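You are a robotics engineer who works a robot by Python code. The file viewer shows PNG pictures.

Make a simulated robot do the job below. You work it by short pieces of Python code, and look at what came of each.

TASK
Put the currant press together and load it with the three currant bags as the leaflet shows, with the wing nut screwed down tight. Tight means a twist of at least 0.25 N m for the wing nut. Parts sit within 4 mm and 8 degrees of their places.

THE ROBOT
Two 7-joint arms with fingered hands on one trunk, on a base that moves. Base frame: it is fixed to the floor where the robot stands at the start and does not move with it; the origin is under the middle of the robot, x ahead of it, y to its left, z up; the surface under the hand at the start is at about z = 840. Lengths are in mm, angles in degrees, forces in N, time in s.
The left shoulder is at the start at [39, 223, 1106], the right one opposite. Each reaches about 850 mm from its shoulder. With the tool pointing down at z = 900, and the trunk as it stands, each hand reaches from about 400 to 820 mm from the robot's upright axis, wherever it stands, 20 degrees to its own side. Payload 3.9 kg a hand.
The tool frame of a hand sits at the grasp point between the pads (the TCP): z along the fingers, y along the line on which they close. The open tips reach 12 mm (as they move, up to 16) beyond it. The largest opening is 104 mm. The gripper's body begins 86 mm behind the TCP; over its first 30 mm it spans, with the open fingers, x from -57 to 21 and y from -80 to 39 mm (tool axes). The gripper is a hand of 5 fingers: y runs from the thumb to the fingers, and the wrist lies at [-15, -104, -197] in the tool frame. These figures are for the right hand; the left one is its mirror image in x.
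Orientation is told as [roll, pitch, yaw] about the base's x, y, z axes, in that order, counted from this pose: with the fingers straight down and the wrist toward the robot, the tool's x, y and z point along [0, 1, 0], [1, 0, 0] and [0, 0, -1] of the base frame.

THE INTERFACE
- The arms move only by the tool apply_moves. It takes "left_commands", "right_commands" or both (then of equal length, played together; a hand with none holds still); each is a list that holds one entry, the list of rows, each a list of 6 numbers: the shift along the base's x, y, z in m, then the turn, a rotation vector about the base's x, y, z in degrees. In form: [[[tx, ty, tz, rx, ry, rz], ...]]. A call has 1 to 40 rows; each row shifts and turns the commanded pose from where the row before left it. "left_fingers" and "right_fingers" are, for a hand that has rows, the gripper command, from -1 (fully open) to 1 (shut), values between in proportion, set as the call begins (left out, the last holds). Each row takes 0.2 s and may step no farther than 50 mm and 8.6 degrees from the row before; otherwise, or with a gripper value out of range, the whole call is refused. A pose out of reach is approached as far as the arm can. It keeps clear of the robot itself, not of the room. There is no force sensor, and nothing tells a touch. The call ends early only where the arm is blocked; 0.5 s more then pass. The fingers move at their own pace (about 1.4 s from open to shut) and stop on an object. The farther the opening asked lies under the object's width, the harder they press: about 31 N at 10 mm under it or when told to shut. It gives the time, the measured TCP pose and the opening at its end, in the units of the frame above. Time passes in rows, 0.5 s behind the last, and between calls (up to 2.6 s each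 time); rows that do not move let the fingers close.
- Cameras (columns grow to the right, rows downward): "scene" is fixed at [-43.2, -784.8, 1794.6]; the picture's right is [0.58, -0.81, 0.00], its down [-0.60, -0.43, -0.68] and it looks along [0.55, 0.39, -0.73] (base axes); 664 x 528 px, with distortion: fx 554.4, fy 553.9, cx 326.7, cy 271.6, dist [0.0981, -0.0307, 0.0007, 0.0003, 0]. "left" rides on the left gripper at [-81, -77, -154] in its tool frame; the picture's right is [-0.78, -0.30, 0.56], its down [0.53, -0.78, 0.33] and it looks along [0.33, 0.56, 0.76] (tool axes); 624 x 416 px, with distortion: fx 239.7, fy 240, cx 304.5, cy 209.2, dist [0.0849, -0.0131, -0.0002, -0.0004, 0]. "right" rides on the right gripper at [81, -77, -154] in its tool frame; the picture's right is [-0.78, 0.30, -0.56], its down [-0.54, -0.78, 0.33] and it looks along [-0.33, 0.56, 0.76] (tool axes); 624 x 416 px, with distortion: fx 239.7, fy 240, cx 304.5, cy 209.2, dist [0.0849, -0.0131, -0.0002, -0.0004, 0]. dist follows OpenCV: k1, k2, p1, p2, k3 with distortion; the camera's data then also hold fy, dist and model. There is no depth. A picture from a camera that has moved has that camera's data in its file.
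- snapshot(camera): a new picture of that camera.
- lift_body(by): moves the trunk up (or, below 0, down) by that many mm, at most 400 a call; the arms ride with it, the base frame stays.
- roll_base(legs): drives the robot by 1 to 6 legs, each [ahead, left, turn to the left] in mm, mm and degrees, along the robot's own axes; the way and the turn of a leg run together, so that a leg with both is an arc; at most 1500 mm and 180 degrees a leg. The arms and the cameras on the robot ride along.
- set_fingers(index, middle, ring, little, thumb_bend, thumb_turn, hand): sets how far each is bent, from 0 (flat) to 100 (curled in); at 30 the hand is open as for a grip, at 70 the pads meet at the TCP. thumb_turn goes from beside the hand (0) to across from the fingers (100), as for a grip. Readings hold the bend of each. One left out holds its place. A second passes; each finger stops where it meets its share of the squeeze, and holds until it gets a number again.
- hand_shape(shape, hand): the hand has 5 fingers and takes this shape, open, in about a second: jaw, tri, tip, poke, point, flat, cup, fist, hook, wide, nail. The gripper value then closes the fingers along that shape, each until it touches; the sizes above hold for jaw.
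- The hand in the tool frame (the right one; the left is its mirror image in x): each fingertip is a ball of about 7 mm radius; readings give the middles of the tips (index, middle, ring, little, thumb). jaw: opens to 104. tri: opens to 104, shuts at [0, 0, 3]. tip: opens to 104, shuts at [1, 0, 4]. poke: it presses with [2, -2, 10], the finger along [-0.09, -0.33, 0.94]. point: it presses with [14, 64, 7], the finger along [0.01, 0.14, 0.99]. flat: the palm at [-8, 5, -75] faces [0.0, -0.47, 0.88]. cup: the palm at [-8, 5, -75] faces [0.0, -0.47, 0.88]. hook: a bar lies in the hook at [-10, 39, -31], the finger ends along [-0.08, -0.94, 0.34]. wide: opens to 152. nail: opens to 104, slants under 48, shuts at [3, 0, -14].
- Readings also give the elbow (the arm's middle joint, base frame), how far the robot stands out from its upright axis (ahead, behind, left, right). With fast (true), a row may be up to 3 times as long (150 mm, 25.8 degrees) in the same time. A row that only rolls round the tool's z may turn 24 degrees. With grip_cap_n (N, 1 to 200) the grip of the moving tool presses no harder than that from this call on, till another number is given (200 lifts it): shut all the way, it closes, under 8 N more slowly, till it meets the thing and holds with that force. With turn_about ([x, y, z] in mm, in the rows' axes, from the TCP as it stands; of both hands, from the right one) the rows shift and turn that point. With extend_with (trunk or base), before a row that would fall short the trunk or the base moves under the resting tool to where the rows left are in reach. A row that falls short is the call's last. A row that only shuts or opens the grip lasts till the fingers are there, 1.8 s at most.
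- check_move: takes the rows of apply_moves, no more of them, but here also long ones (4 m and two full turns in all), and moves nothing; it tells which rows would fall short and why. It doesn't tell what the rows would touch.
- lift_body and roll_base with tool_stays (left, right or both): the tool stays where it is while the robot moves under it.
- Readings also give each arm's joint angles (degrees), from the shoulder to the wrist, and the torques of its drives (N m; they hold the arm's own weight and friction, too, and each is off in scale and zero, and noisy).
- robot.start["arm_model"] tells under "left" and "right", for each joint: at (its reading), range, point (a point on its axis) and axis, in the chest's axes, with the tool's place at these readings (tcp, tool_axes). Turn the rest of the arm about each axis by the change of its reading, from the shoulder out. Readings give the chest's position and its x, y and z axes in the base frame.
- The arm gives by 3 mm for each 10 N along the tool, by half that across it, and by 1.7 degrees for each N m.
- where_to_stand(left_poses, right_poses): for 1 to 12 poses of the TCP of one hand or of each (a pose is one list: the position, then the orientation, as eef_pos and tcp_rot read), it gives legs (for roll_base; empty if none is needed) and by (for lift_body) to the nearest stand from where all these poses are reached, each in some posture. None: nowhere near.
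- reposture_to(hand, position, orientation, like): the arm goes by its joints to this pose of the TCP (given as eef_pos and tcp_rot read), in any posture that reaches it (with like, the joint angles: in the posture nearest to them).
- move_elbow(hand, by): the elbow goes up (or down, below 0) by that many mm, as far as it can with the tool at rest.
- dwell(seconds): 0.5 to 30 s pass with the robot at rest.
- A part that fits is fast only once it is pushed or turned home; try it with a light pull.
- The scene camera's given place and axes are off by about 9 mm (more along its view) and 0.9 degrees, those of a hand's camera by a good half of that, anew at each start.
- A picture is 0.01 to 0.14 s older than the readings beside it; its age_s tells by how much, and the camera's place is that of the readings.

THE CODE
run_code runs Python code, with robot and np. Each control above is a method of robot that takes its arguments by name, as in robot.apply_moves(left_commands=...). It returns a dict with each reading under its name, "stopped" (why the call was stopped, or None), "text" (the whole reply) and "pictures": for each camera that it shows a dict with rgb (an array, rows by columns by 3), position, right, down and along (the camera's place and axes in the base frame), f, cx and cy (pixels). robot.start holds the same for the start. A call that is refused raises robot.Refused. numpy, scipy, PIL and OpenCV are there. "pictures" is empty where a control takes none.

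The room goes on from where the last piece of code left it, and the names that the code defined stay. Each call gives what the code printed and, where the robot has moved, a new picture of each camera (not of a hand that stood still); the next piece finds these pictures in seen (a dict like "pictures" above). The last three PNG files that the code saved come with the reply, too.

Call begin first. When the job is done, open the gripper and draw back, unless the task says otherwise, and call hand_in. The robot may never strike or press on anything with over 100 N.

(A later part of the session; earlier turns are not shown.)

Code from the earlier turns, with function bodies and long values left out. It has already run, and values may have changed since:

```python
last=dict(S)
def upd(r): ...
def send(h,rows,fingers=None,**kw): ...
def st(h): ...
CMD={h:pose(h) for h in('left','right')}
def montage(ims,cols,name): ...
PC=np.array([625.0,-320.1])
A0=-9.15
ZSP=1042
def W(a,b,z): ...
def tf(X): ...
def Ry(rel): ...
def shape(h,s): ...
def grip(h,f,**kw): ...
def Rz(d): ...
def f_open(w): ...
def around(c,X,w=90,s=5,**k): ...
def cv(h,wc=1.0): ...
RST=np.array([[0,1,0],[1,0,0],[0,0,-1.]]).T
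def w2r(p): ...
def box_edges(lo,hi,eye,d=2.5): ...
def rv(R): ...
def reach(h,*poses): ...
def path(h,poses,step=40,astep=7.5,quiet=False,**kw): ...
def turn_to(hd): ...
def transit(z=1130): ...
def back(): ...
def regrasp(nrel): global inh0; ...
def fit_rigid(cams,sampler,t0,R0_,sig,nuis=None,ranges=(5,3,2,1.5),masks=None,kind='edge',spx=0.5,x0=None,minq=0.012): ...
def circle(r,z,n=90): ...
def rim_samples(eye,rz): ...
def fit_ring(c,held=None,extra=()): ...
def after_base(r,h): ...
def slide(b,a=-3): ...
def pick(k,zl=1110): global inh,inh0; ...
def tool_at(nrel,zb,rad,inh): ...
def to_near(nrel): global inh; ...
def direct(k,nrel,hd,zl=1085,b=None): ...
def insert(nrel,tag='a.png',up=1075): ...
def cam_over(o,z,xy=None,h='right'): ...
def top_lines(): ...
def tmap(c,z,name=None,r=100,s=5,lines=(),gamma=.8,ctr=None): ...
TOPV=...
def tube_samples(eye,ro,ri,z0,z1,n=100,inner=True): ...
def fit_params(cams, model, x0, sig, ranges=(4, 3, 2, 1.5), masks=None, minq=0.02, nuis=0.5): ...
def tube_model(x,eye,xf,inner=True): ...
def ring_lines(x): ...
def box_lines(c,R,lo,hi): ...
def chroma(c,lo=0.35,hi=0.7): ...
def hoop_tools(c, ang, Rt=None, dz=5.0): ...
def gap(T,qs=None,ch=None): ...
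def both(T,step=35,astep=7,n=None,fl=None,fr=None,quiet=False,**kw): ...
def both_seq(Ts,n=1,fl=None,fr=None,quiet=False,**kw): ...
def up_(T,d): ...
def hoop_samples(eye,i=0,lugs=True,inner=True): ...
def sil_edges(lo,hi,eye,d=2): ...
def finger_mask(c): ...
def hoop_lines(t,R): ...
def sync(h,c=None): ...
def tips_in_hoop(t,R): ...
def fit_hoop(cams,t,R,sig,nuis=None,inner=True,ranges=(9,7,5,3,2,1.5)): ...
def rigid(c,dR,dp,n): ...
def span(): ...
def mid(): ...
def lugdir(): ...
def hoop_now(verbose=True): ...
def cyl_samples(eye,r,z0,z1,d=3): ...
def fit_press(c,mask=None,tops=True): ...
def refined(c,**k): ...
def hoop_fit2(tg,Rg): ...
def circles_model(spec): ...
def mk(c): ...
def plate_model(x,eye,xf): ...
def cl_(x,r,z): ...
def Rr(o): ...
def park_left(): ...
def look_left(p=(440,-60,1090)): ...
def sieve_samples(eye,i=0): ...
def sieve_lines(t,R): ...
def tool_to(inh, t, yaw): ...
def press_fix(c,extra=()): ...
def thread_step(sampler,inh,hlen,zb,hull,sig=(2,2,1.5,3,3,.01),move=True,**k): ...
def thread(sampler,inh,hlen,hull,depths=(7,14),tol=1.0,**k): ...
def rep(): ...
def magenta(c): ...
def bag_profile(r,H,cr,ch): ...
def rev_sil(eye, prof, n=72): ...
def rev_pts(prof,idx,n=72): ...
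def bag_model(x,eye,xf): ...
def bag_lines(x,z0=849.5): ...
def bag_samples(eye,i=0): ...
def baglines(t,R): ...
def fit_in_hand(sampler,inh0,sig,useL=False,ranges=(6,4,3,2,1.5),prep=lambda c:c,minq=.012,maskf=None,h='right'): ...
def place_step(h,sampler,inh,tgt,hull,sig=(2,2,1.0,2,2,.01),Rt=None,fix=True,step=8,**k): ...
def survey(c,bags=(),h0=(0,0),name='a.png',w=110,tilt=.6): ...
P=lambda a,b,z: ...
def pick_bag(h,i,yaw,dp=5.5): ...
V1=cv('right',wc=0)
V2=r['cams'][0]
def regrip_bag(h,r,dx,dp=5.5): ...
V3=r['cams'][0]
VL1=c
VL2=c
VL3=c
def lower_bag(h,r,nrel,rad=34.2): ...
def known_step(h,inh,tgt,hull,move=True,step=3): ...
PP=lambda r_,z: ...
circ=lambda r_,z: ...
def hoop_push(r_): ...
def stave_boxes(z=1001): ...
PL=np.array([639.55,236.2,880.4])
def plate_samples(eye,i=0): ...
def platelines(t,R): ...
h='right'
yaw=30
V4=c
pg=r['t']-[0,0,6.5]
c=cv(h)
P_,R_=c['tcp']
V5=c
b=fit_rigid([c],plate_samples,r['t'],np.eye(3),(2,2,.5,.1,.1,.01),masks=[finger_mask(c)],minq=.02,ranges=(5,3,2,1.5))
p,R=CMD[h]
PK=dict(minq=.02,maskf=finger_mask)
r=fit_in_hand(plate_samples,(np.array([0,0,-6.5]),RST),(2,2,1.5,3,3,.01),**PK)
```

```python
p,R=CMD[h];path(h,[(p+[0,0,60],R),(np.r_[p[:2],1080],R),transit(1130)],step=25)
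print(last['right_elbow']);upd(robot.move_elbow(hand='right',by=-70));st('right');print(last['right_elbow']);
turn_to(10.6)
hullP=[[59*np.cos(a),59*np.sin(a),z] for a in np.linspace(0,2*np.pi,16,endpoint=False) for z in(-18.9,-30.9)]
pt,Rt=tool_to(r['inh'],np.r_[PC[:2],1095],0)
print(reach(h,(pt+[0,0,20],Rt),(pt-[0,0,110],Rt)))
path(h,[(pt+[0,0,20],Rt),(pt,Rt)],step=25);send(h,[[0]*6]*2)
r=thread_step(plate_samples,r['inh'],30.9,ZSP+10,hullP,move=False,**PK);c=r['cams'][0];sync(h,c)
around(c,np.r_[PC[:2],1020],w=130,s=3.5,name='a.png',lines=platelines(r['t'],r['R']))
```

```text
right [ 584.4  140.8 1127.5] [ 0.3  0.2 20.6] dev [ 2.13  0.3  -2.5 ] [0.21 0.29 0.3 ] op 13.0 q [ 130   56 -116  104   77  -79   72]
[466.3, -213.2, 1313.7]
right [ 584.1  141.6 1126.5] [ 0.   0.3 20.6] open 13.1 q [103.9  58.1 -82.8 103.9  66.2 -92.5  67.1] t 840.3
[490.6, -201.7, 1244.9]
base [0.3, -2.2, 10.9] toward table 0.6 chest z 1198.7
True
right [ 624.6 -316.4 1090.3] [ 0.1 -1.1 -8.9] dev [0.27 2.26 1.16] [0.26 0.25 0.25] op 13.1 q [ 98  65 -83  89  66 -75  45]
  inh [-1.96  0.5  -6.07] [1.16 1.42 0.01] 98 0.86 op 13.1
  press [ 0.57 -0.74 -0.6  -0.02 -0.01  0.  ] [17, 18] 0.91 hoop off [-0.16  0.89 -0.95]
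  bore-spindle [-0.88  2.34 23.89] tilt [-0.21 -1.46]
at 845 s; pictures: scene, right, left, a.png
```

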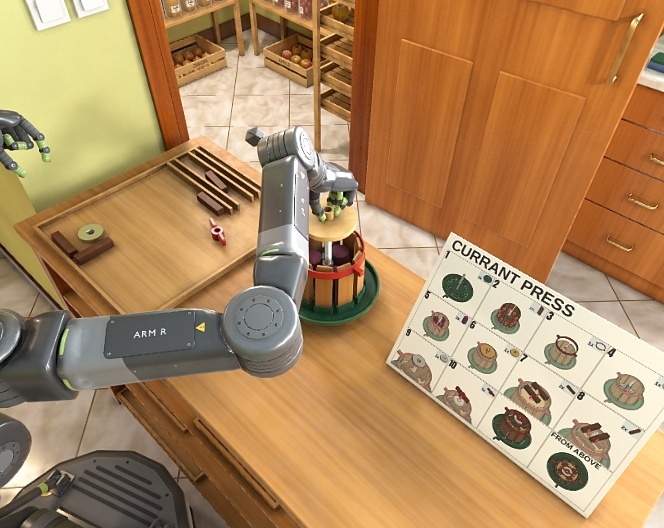

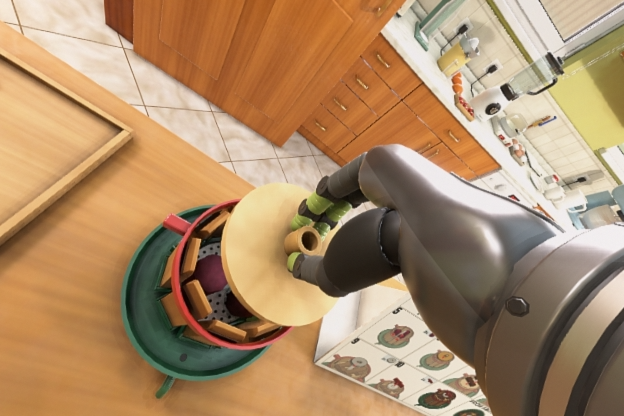

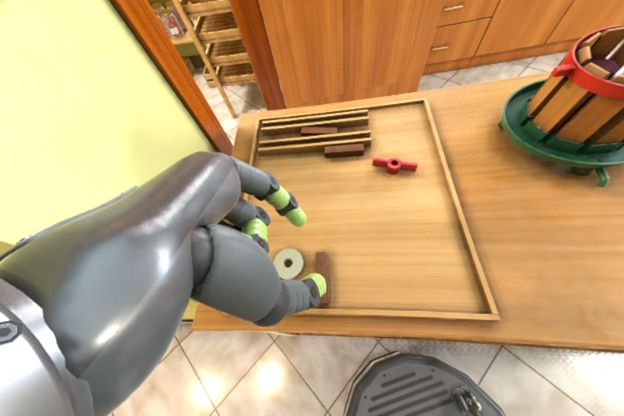

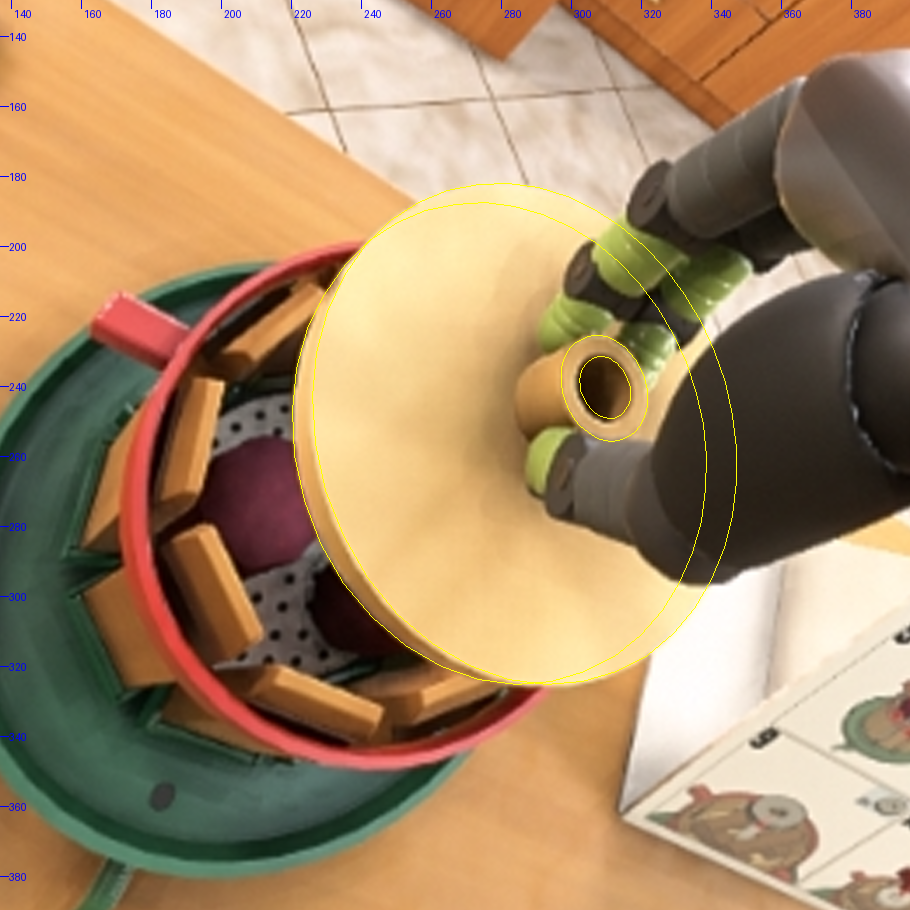

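```python
r=thread(plate_samples,r['inh'],30.9,hullP,**PK);c=r['cams'][0]
print(r['t'],last['right_joint torques'])
around(c,np.r_[PC[:2],1020],w=130,s=3.5,name='a.png',lines=platelines(r['t'],r['R']))
```

```text
inh [-1.97  0.47 -6.11] [1.07 1.47 0.01] 93 0.85 op 13.1
  press [ 0.44 -0.06 -0.56 -0.02 -0.01  0.  ] [20, 17] 0.92 hoop off [-0.12  0.9  -0.85]
  bore-spindle [-0.7   2.23 24.16] tilt [-0.27 -1.54]
  inh [-1.95  0.58 -6.11] [1.44 1.5  0.  ] 98 0.84 op 13.1
  press [ 0.01  0.46 -0.31 -0.02  0.   -0.  ] [22, 22] 0.95 hoop off [-0.1   0.92 -0.77]
  bore-spindle [-0.22 -1.02  2.51] tilt [0.41 0.22]
  inh [-1.91  0.57 -6.09] [1.31 1.28 0.  ] 98 0.83 op 13.1
  press [ 0.34  0.78 -0.53 -0.01 -0.01 -0.  ] [19, 20] 0.95 hoop off [-0.21  0.73 -0.92]
  bore-spindle [ 0.11 -0.06  2.4 ] tilt [-0.1   0.04]
right [ 623.8 -319.3 1063. ] [-1.6 -1.4 -9. ] dev [-1.48 -1.46  0.01] [-0.39  0.05 -0.05] op 13.1 q [ 95  65 -84  91  63 -73  47]
  inh [-1.88  0.59 -6.13] [1.36 1.31 0.  ] 96 0.79 op 13.1
right [ 623.4 -318.9 1054.4] [-1.6 -1.5 -8.9] dev [-1.88 -1.06 -1.59] [-0.41 -0.05  0.05] op 13.1 q [ 94  66 -84  91  63 -72  47]
  inh [-1.76  0.54 -6.23] [ 1.29  0.87 -0.  ] 100 0.78 op 13.1
[ 624.39 -320.4  1061.12] [9.33, -0.21, 10.62, 0.06, -0.62, 0.9, 0.17]
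at 849 s; pictures: scene, right, a.png
```

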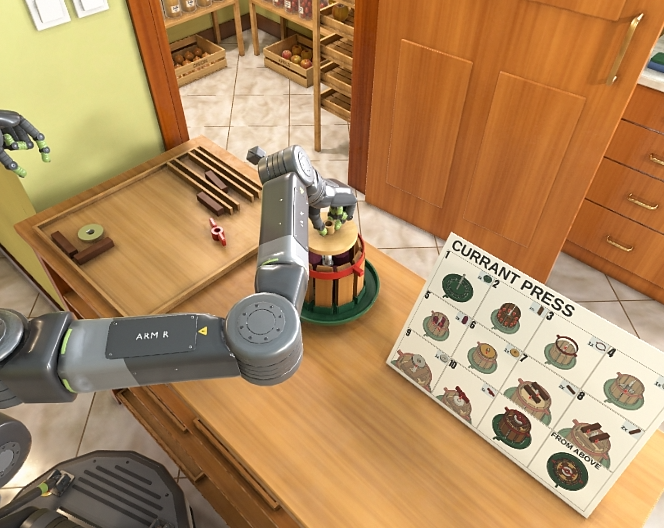

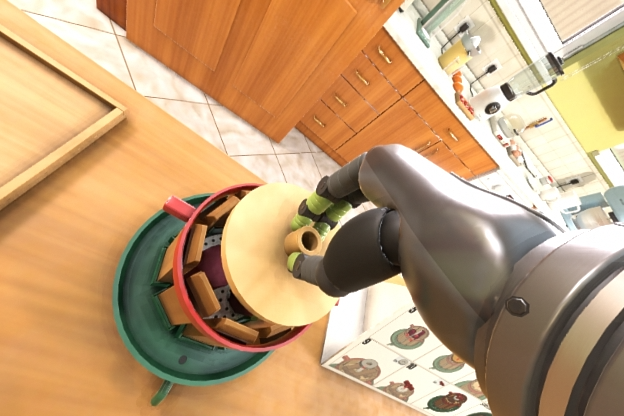

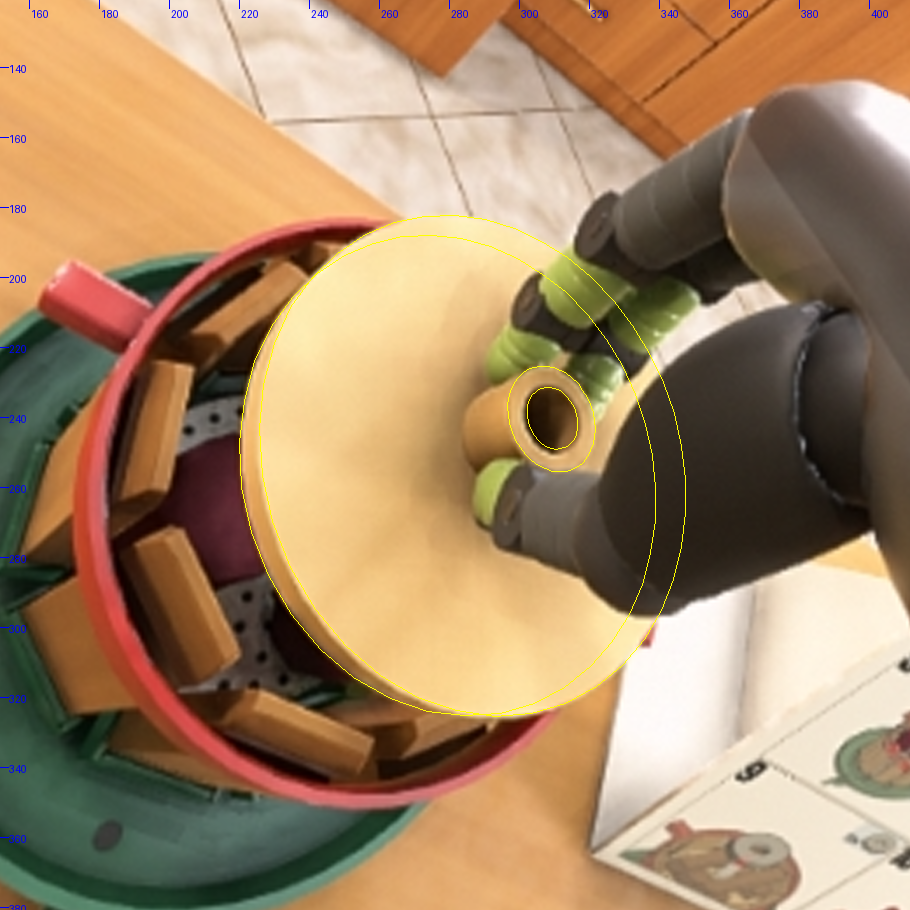

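```python
inh0=r['inh']
def descend(zs,sampler,r,inh0,hull,K,step=3):
    for z in zs:
        c=r['cams'][0];g=press_fix(c,[r['t']+np.array(hull)@r['R'].T]);e=r['t']-np.r_[PC[:2],z]-g['x'][:3]
        p,R=CMD['right'];path('right',[(p-[0.5*e[0],0.5*e[1],e[2]],R)],step=step)
        r=fit_in_hand(sampler,r['inh'],(2,2,3,3,3,.01),**K);print(' z',r['t'],'tilt',r['R'][:2,2]*57.3,last['right_joint torques'])
        if np.abs(r['inh'][0]-inh0[0]).max()>2.5 or np.linalg.norm(rv(r['inh'][1]@inh0[1].T))>3: print('SLIP');break
    return r
r=descend((1036,1030,1024,1012),plate_samples,r,inh0,hullP,PK)
around(r['cams'][0],np.r_[PC[:2],1000],w=130,s=3.5,name='a.png',lines=platelines(r['t'],r['R']))
```

```text
press [ 0.16  0.3  -0.47 -0.01 -0.01  0.  ] [20, 25] 0.98 hoop off [-0.04  0.87 -0.71]
right [ 625.4 -317.9 1029.3] [-1.6 -1.4 -9. ] dev [-0.27 -0.36 -1.1 ] [-0.39  0.05 -0.05] op 12.5 q [ 91  66 -85  91  61 -69  49]
  inh [-1.62  0.38 -6.01] [1.21 1.81 0.01] 90 0.86 op 12.5
 z [ 625.29 -319.45 1035.96] tilt [-0.21 -0.29] [9.59, 0.08, 10.74, -0.28, -0.54, 0.8, 0.05]
  press [ 0.74  0.1  -0.12 -0.03  0.01  0.  ] [25, 42] 1.0 hoop off [-0.26  0.9  -0.44]
right [ 624.4 -320.9 1023.3] [-1.6 -1.5 -8.9] dev [-1.49 -3.09 -1.03] [-0.41 -0.05  0.05] op 12.9 q [ 91  66 -85  91  60 -68  49]
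  inh [-1.04  0.27 -6.54] [1.25 1.68 0.01] 91 0.9 op 12.9
 z [ 624.93 -320.33 1030.54] tilt [-0.21 -0.21] [9.19, 0.25, 11.12, 0.4, -0.57, 0.71, 0.07]
  press [ 0.17  0.24 -0.2  -0.02  0.01 -0.  ] [28, 45] 1.0 hoop off [-0.41  1.04 -0.47]
right [ 624.7 -318.1 1016.3] [-1.6 -1.4 -8.9] dev [-1.31 -0.52 -1.29] [-0.39  0.04  0.05] op 12.6 q [ 90  66 -86  91  60 -68  50]
  inh [-0.98 -0.09 -6.  ] [0.29 0.75 0.01] 95 0.79 op 12.6
 z [ 624.97 -318.99 1022.94] tilt [-0.96  0.87] [8.6, 0.14, 10.16, 0.83, -0.61, 0.82, 0.12]
  press [ 0.36  0.99  0.22 -0.02  0.01  0.  ] [34, 49] 0.99 hoop off [-0.5   0.99 -0.35]
right [ 624.8 -318.3 1005.8] [-1.4 -1.4 -8.9] dev [-1.41 -0.67 -1.07] [-0.19  0.01  0.06] op 12.5 q [ 88  66 -86  92  59 -66  51]
  inh [-1.37 -0.11 -6.4 ] [0.84 1.86 0.02] 87 0.74 op 12.5
 z [ 624.9  -319.66 1012.13] tilt [-0.63 -0.4 ] [9.39, 0.37, 10.26, 0.76, -0.65, 0.6, 0.14]
at 854 s; pictures: scene, right, a.png
```

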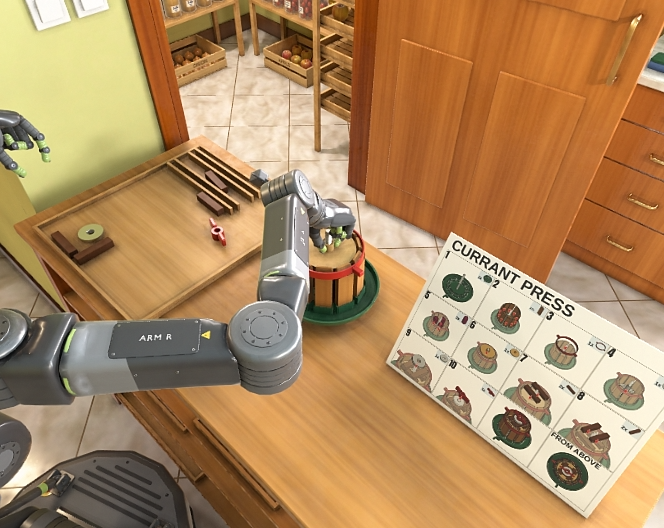

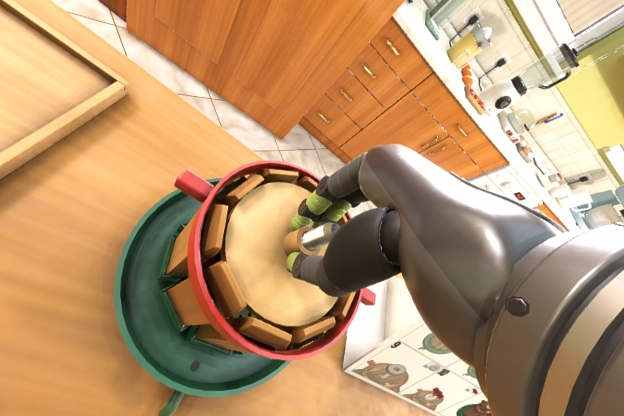

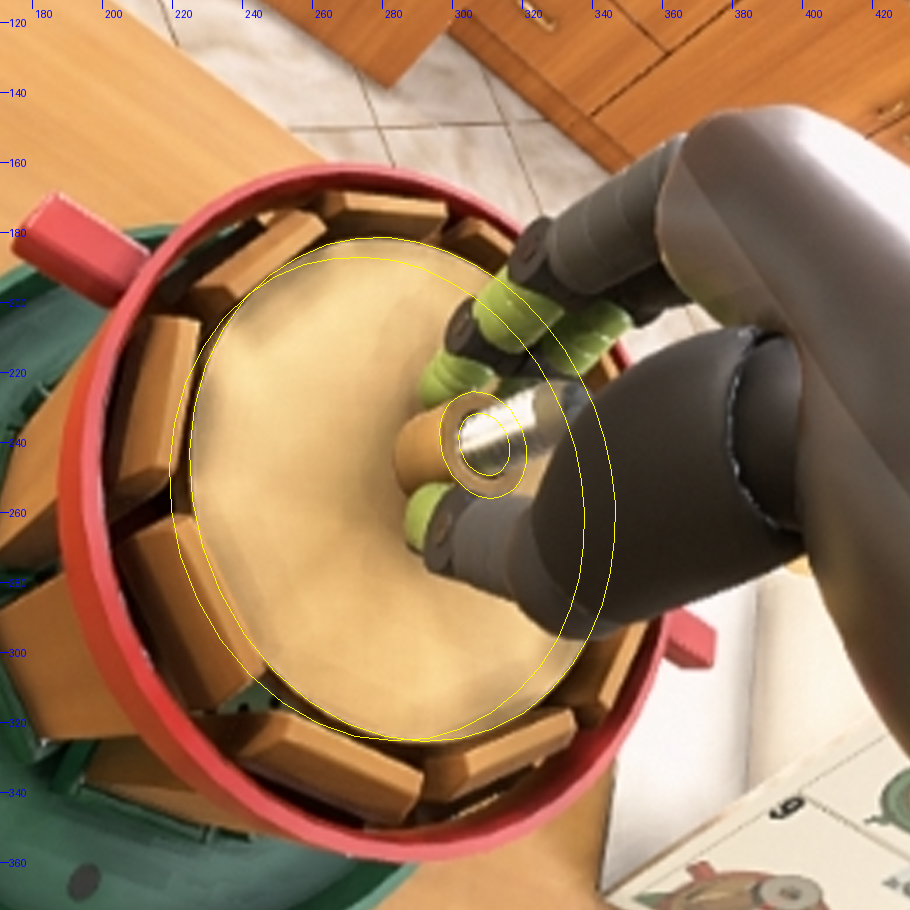

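```python
p,R=CMD[h];path(h,[(p-[0,0,12],R)],step=3);print(last['right_joint torques'])
path(h,[(p-[0,0,19.5],R)],step=2.5);print(last['right_joint torques'])
r=fit_in_hand(plate_samples,r['inh'],(1,1,1,1,1,.01),**PK);print(r['t'])
around(r['cams'][0],np.r_[PC[:2],1000],w=130,s=3.5,name='a.png',lines=platelines(r['t'],r['R']))
```

```text
right [ 624.4 -320.1  993.5] [-1.5 -1.3 -9. ] dev [-1.81 -2.47 -1.37] [-0.28  0.13 -0.05] op 12.5 q [ 87  66 -86  92  58 -65  51]
[9.23, 0.89, 10.07, 0.66, -0.62, 0.84, 0.18]
right [ 626.  -317.9  987.7] [-1.5 -1.3 -8.9] dev [-0.21 -0.27  0.33] [-0.28  0.13  0.05] op 12.5 q [ 86  66 -86  91  58 -64  52]
[9.27, 1.04, 10.65, 0.64, -0.51, 0.48, 0.0]
  inh [-1.63  0.39 -6.01] [1.23 1.25 0.01] 81 0.78 op 12.5
[ 625.81 -319.81  993.09]
at 856 s; pictures: scene, right, a.png
```

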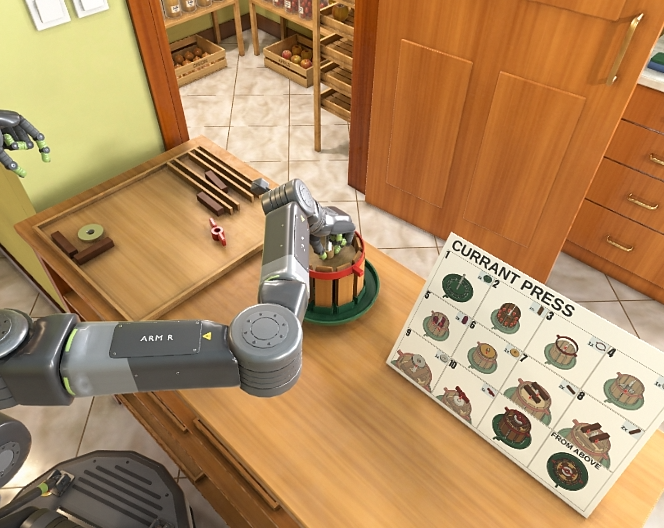

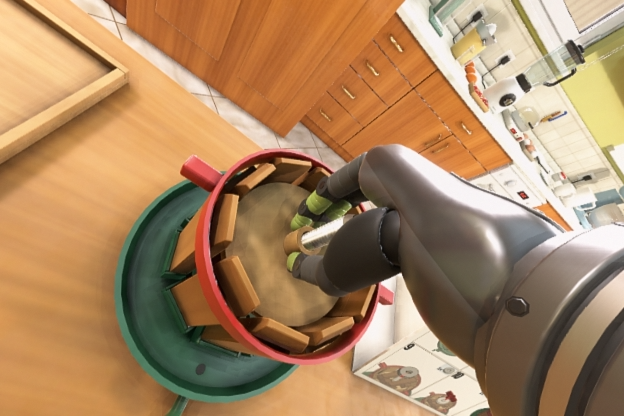

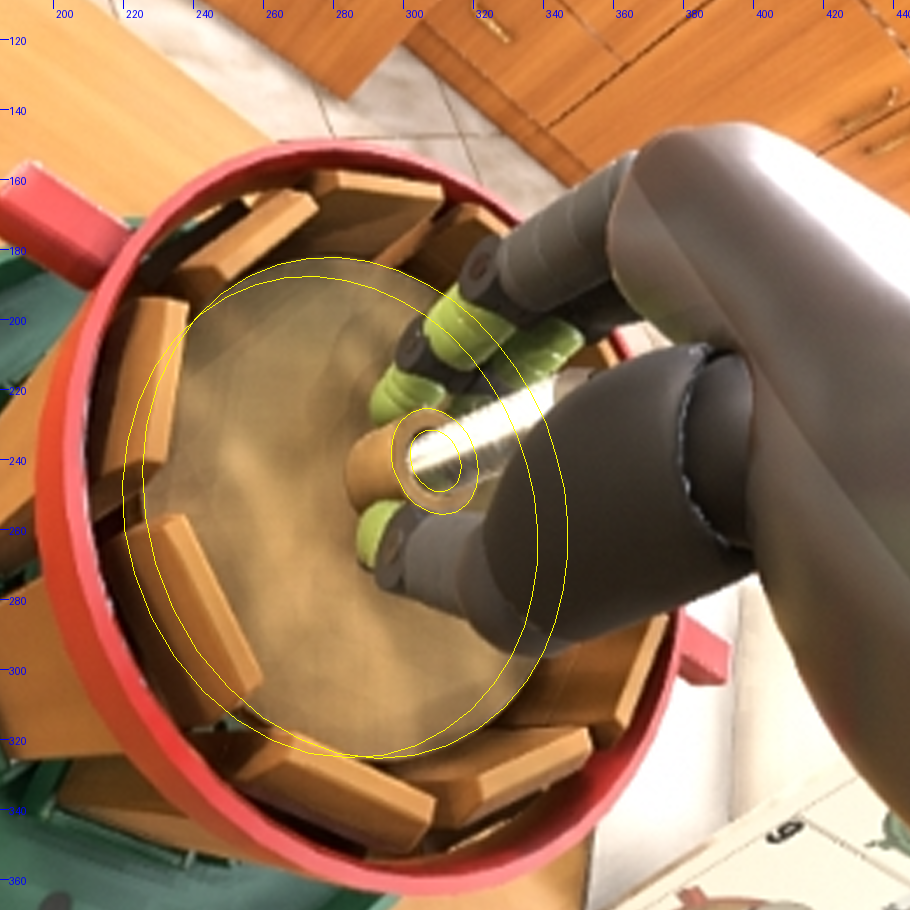

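```python
p,R=CMD[h];path(h,[(p-[0,0,1.5],R)],step=1.5)
grip(h,f_open(32));send(h,[[0]*6]*2)
path(h,[(p+[0,0,25],R)],step=8);path(h,[(p+[0,0,95],R)],step=20)
c=cv(h);q,hh,_=survey(c,[],(-1,1),name='b.png')
b=fit_rigid([q],plate_samples,np.r_[PC[:2],991.4],np.eye(3),(1,1,3,1.5,1.5,.01),masks=[finger_mask(c)],minq=.02,ranges=(5,3,2,1.5));print('plate',b['t'],b['R'][:2,2]*57.3,b['n'],b['inl'])
around(q,np.r_[PC[:2],990],w=100,s=4.5,name='a.png',lines=platelines(b['t'],b['R']))
```

```text
right [ 626.1 -318.   987.5] [-1.5 -1.4 -9. ] dev [-0.11 -0.37  1.63] [-0.29  0.03 -0.05] op 12.5 q [ 86  66 -86  91  58 -64  52]
right opening 36.1 bend [58.0, 58.0, 96.0, 97.0, 54.0, 100.0] tips [[9.4, 23.6, 4.0], [-8.5, 23.4, 3.4], [-25.2, -5.3, -56.9], [-35.7, -8.6, -62.6], [-0.4, -27.2, 3.3]]
right [ 625.7 -320.  1011.6] [-1.5 -1.3 -9. ] dev [-0.51 -2.37 -0.77] [-0.28  0.13 -0.05] op 32.8 q [ 89  66 -86  91  60 -67  50]
right [ 624.4 -319.8 1081.4] [-1.5 -1.4 -9. ] dev [-1.81 -2.17 -0.97] [-0.29  0.03 -0.05] op 32.8 q [ 97  65 -82  90  65 -76  45]
  press [-0.01  0.4  -0.33  0.07 -0.05 -0.  ] [17, 30] 1.0
hoop [ -0.92   1.37 989.16] tilt [ 0.33 -0.34] yaw -90.7 170 0.77
plate [ 625.1  -319.58  993.03] [-0.   -0.47] 117 0.7692307692307693
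at 862 s; pictures: scene, right, b.png, a.png
```

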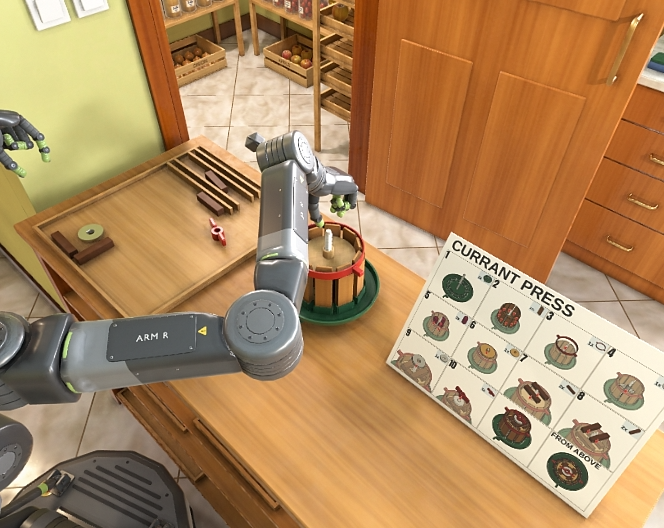

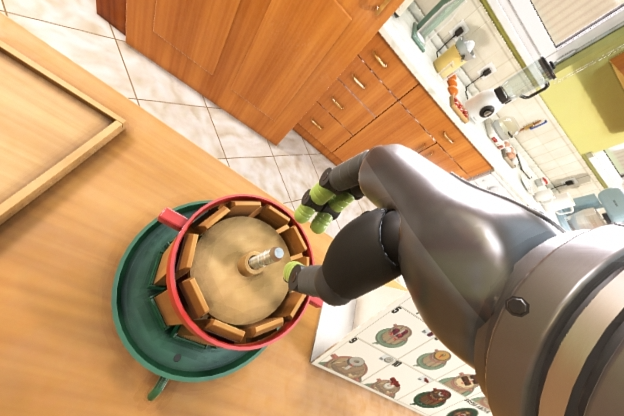

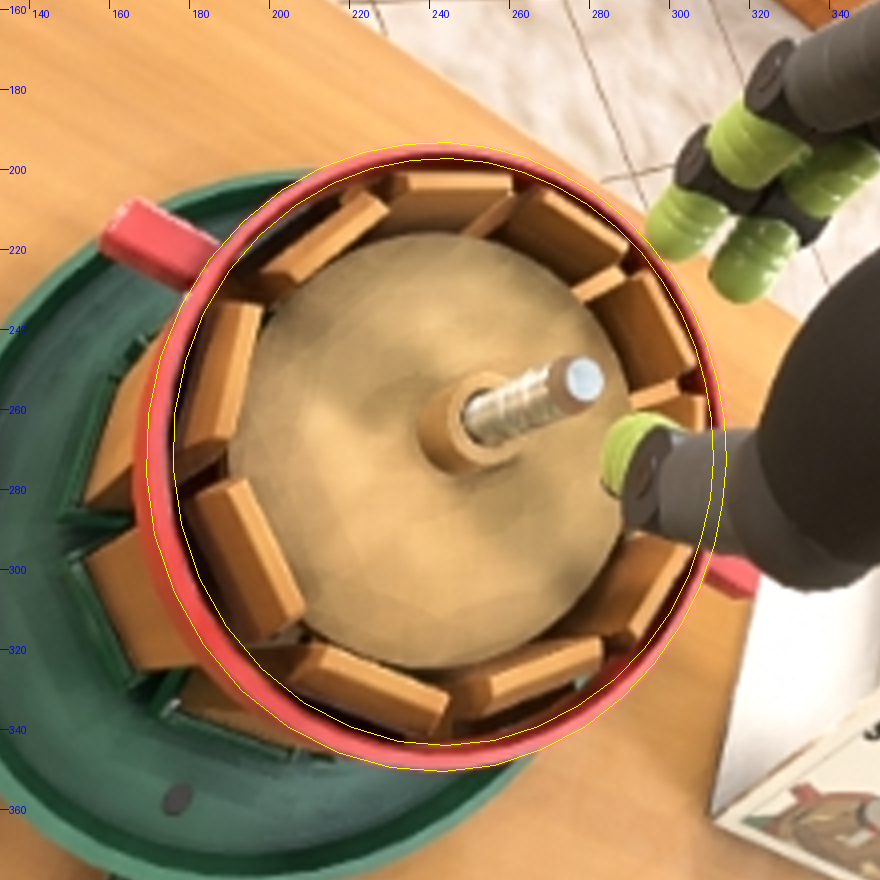

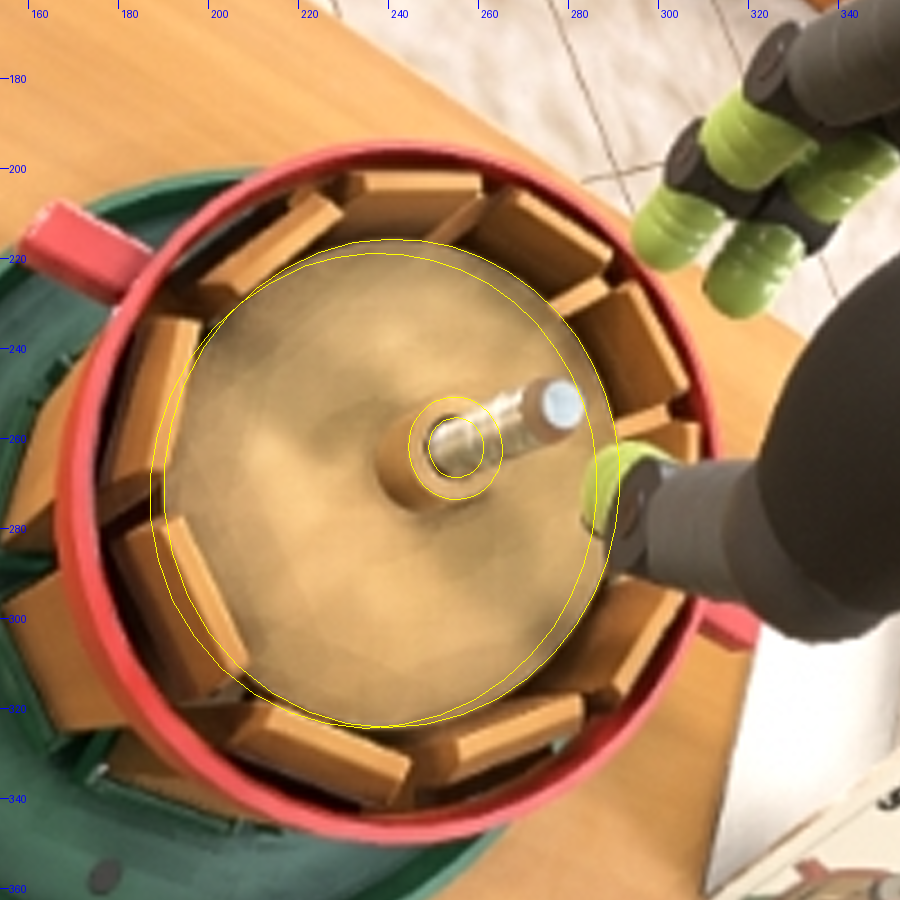

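```python
ZPL=974.0
a=tmap(VL3,865,r=100,s=3,ctr=W(365,320,0));b_=tmap(V3,865,r=100,s=3,ctr=W(365,320,0))
c1=tmap(V1,865,r=100,s=3,ctr=W(690,230,0));d1=tmap(V4,865,r=100,s=3,ctr=W(690,230,0))
montage([a,b_,c1,d1],2,'a.png')
```

```text
at 862 s; pictures: a.png
```

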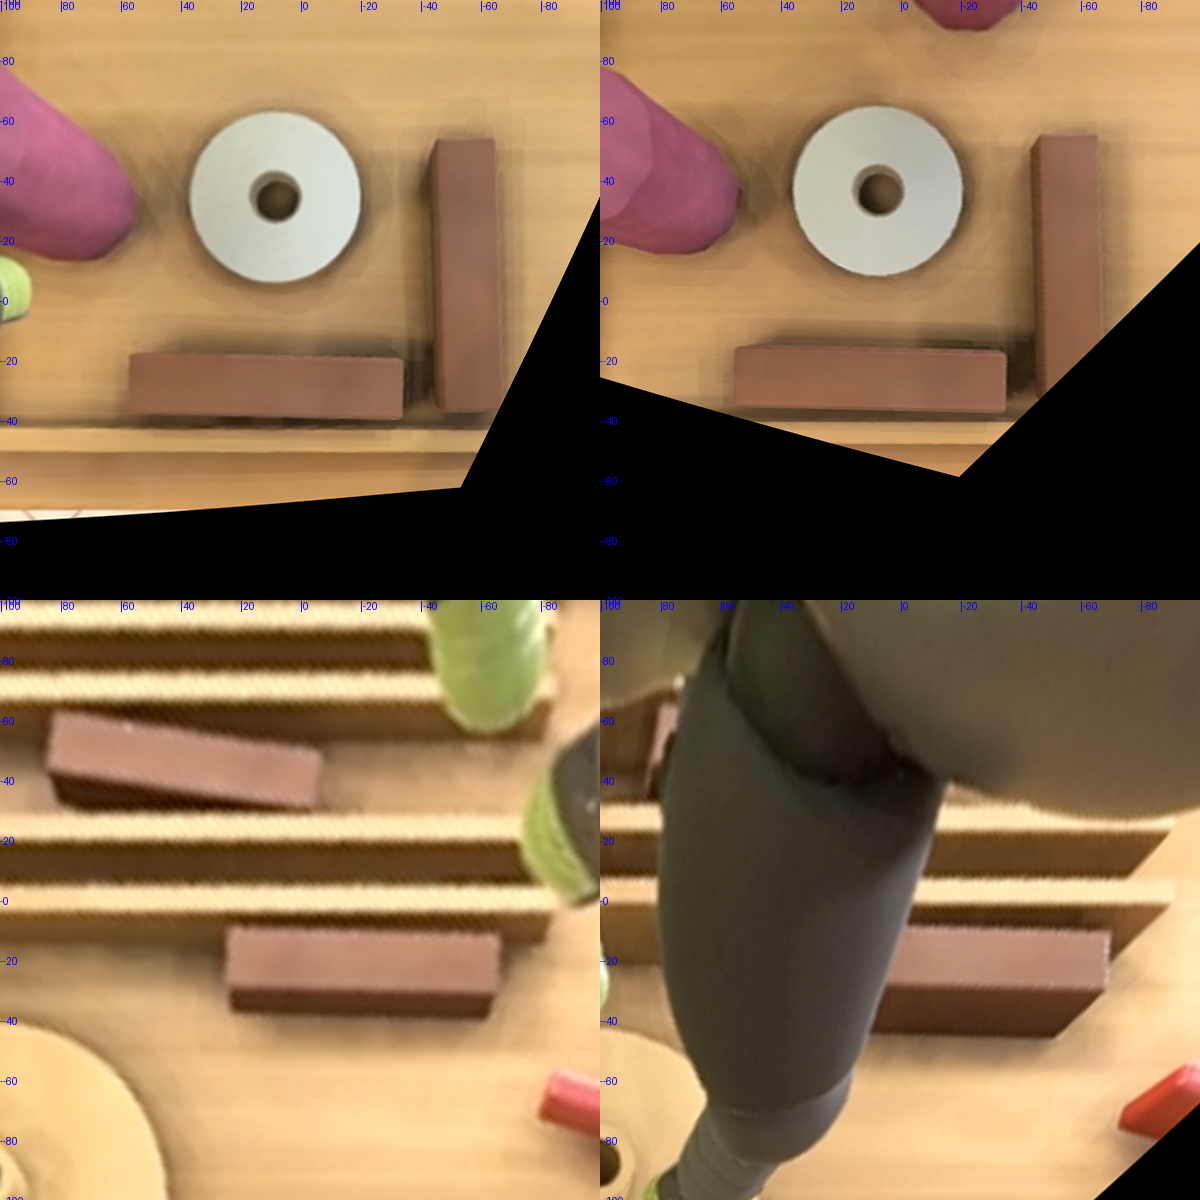

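```python
ZT=849.5
def blk_model(x,eye,xf):
    def mk_(x): return W(x[0],x[1],0),Rz(A0+x[2])
    t,R=mk_(xf);e=R.T@(eye-t);lo=np.array([-xf[3]/2,-xf[4]/2,ZT]);hi=np.array([xf[3]/2,xf[4]/2,xf[5]])
    X,D=box_edges(lo,hi,e,2);X=(X-lo)/(hi-lo)
    lo=np.array([-x[3]/2,-x[4]/2,ZT]);hi=np.array([x[3]/2,x[4]/2,x[5]]);t,R=mk_(x)
    return t+(lo+X*(hi-lo))@R.T,D@R.T
def blk_lines(x): return box_lines(W(x[0],x[1],0),Rz(A0+x[2]),(-x[3]/2,-x[4]/2,ZT),(x[3]/2,x[4]/2,x[5]))
BL_={}
for k,x0,cams in (('A',(374,264.5,-1,88,19.5,867),[VL3,V3,VL2,V2,V1]),('B',(338,331,89,88,19.5,867),[VL3,V3,VL2,V2]),('C',(669,209,88.5,88,19.5,867),[V1,V4,V5]),('D',(736,269,82,88,19.5,867),[V1,VL1])):
    BL_[k]=fit_params(cams,blk_model,x0,(3,3,3,4,2,4),masks=[finger_mask(c) for c in cams],nuis=1.0)
montage([around(cm,W(*BL_[k][:2],860),w=w_,s=300/w_,lines=blk_lines(BL_[k])) for k,cm,w_ in(('A',VL3,100),('B',VL3,100),('C',V4,60),('D',V1,40))],2,'a.png')
```

```text
fit [373.71 264.     1.6   88.62  18.37 870.82] sd [0.45 0.45 0.05 0.31 0.08 0.38] 429 0.88
fit [337.18 330.76  88.75  90.87  20.13 865.61] sd [0.5  0.51 0.05 0.51 0.14 1.17] 309 0.82
fit [668.55 209.09  88.5   89.09  19.65 868.51] sd [0.7  0.69 0.16 0.43 0.18 0.16] 262 0.96
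fit [738.65 268.81  79.9   90.16  21.61 863.13] sd [0.94 0.7  0.33 0.35 0.32 0.52] 212 0.79
at 862 s; pictures: a.png
```

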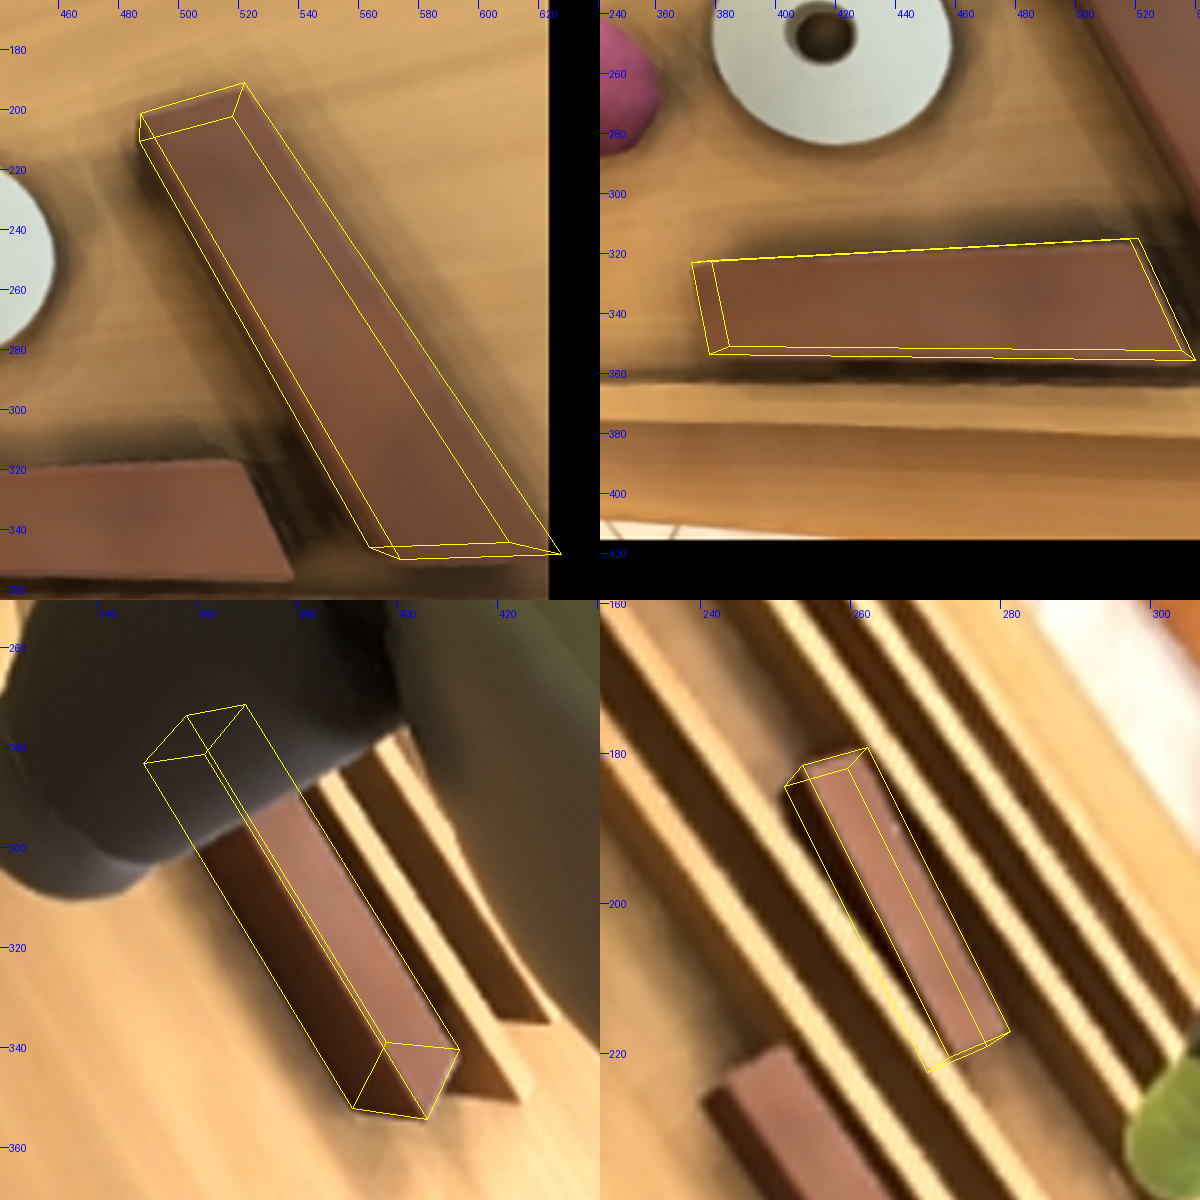

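```python
BLO,BHI=np.array([-44.5,-9.8,-19.]),np.array([44.5,9.8,0.])
def blk_samples(eye,i=0): return box_edges(BLO,BHI,eye,2)
def blklines(t,R): return box_lines(t,R,BLO,BHI)
hullK=[[a,b,c_] for a in(-45,45) for b in(-10,10) for c_ in(0,-19)]
KK=dict(minq=.02,maskf=finger_mask)
def fit_blk(c,t,R,sig=(2,2,.4,.1,.1,2),ranges=(7,5,3,2,1.5)):
    b=fit_rigid([c],blk_samples,t,R,sig,masks=[finger_mask(c)],minq=.02,ranges=ranges);b['yaw']=np.degrees(np.arctan2(b['R'][1,0],b['R'][0,0]))-A0
    print('  block',tf(b['t']),'yaw',round(b['yaw'],1),b['n'],round(b['inl'],2));return b
path(h,[(np.r_[PC[:2],1120],Ry(0)),transit()]);shape(h,'tip');turn_to(50)
tA,RA=W(373.7,264,868.5),Rz(A0+1.6)
pg=tA+RA@[20,0,-1.8];print(w2r(pg),reach(h,(pg+[0,0,200],Ry(60)),(pg+[0,0,100],Ry(91.6)),(pg,Ry(91.6))))
```

```text
right [ 556.3 -219.6 1129.9] [ -0.1   0.  -14.2] dev [-3.16 -0.22 -0.1 ] [-0.1   0.02 -0.1 ] op 32.8 q [102  58 -79 105  65 -95  67]
base [-3.9, -1.0, 49.4] toward table -3.7 chest z 1196.4
[ 434.4  -200.13  866.7 ] True
at 866 s; pictures: scene, right, left
```

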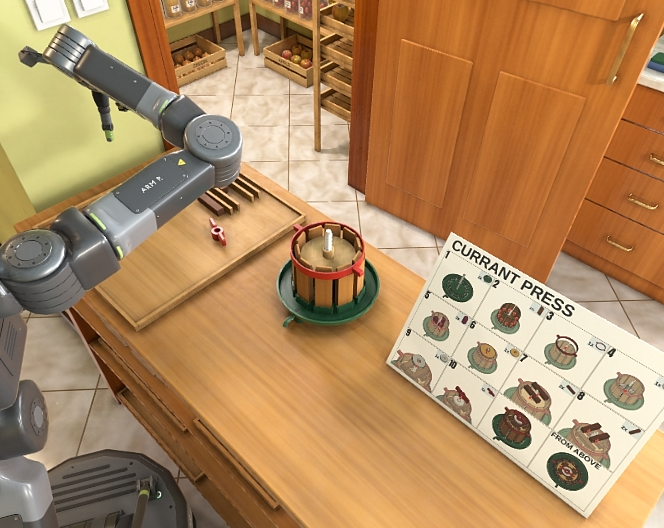

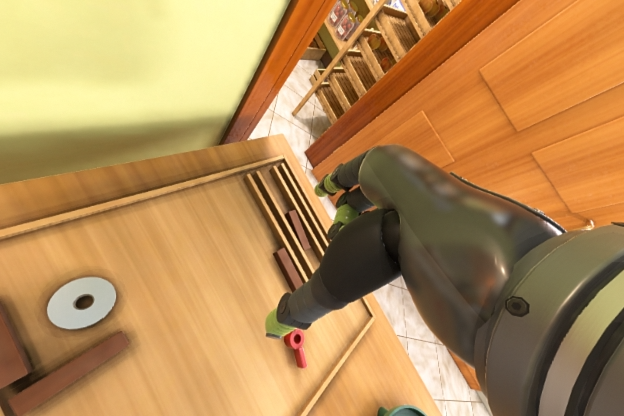

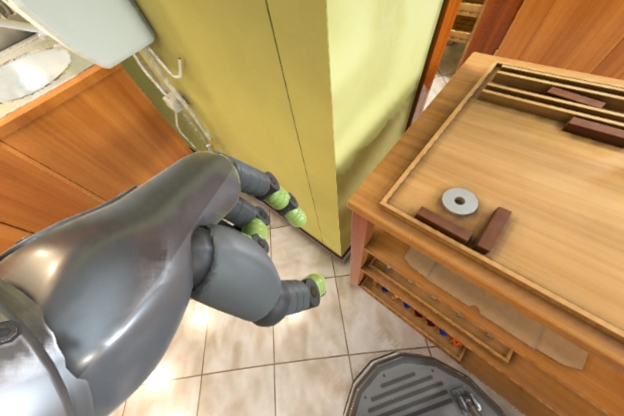

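```python
def cross_approach(t,R,off=20,dz=1.8,op=36,pre=()):
    # R: block frame whose +x points away from the block's middle as seen from the grip; tool x = -block x
    yw=lambda R:np.degrees(np.arctan2(R[1,0],R[0,0]))-A0+90
    pg=t+R@[off,0,-dz];ps=list(pre)+[(pg+[0,0,100],Ry(yw(R))),(pg+[0,0,32],Ry(yw(R)))]
    if not reach('right',*ps,(pg,Ry(yw(R)))): raise RuntimeError('reach')
    path('right',ps,fingers=f_open(op));send('right',[[0]*6]*2);c=cv('right',wc=0);sync('right',c);b=fit_blk(c,t,R)
    pg=b['t']+b['R']@[off,0,0];pg[2]=t[2]-dz;Rt=Ry(yw(b['R']));path('right',[(pg+[0,0,16],Rt),(pg,Rt)],step=7);send('right',[[0]*6])
    c=cv('right');P_,R_=c['tcp'];b=fit_blk(c,b['t'],b['R'],ranges=(4,3,2,1.5));b['inh']=(R_.T@(b['t']-P_),R_.T@b['R']);print('  in tool',b['inh'][0],last['right_fingertips'])
    around(c,b['t'],w=100,s=4.5,name='a.png',lines=blklines(b['t'],b['R']));return b
b=cross_approach(tA,RA,pre=[(pg+[0,0,200],Ry(60))])
```

```text
right [430.9 197.1 896.8] [-0.2  0.1 82.5] dev [ 0.15 -1.49 -1.9 ] [-0.13 -0.19  0.05] op 34.2 q [ 73  64 -88 120  56 -48  32]
  block [373.96 262.47 868.27] yaw 1.4 96 0.81
right [433.8 198.  869.2] [ 0.2 -0.2 82.3] dev [3.04 1.02 2.5 ] [0.23 0.17 0.01] op 34.2 q [ 71  63 -91 117  53 -44  34]
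  block [373.92 262.78 867.9 ] yaw 1.8 102 0.85
  in tool [21.68 -0.12  0.94] [[-0.8, 24.8, 4.0], [-8.8, -4.1, -46.8], [-24.8, -6.3, -54.7], [-35.4, -7.3, -61.8], [-0.6, -26.4, 2.9]]
at 871 s; pictures: scene, right, a.png
```

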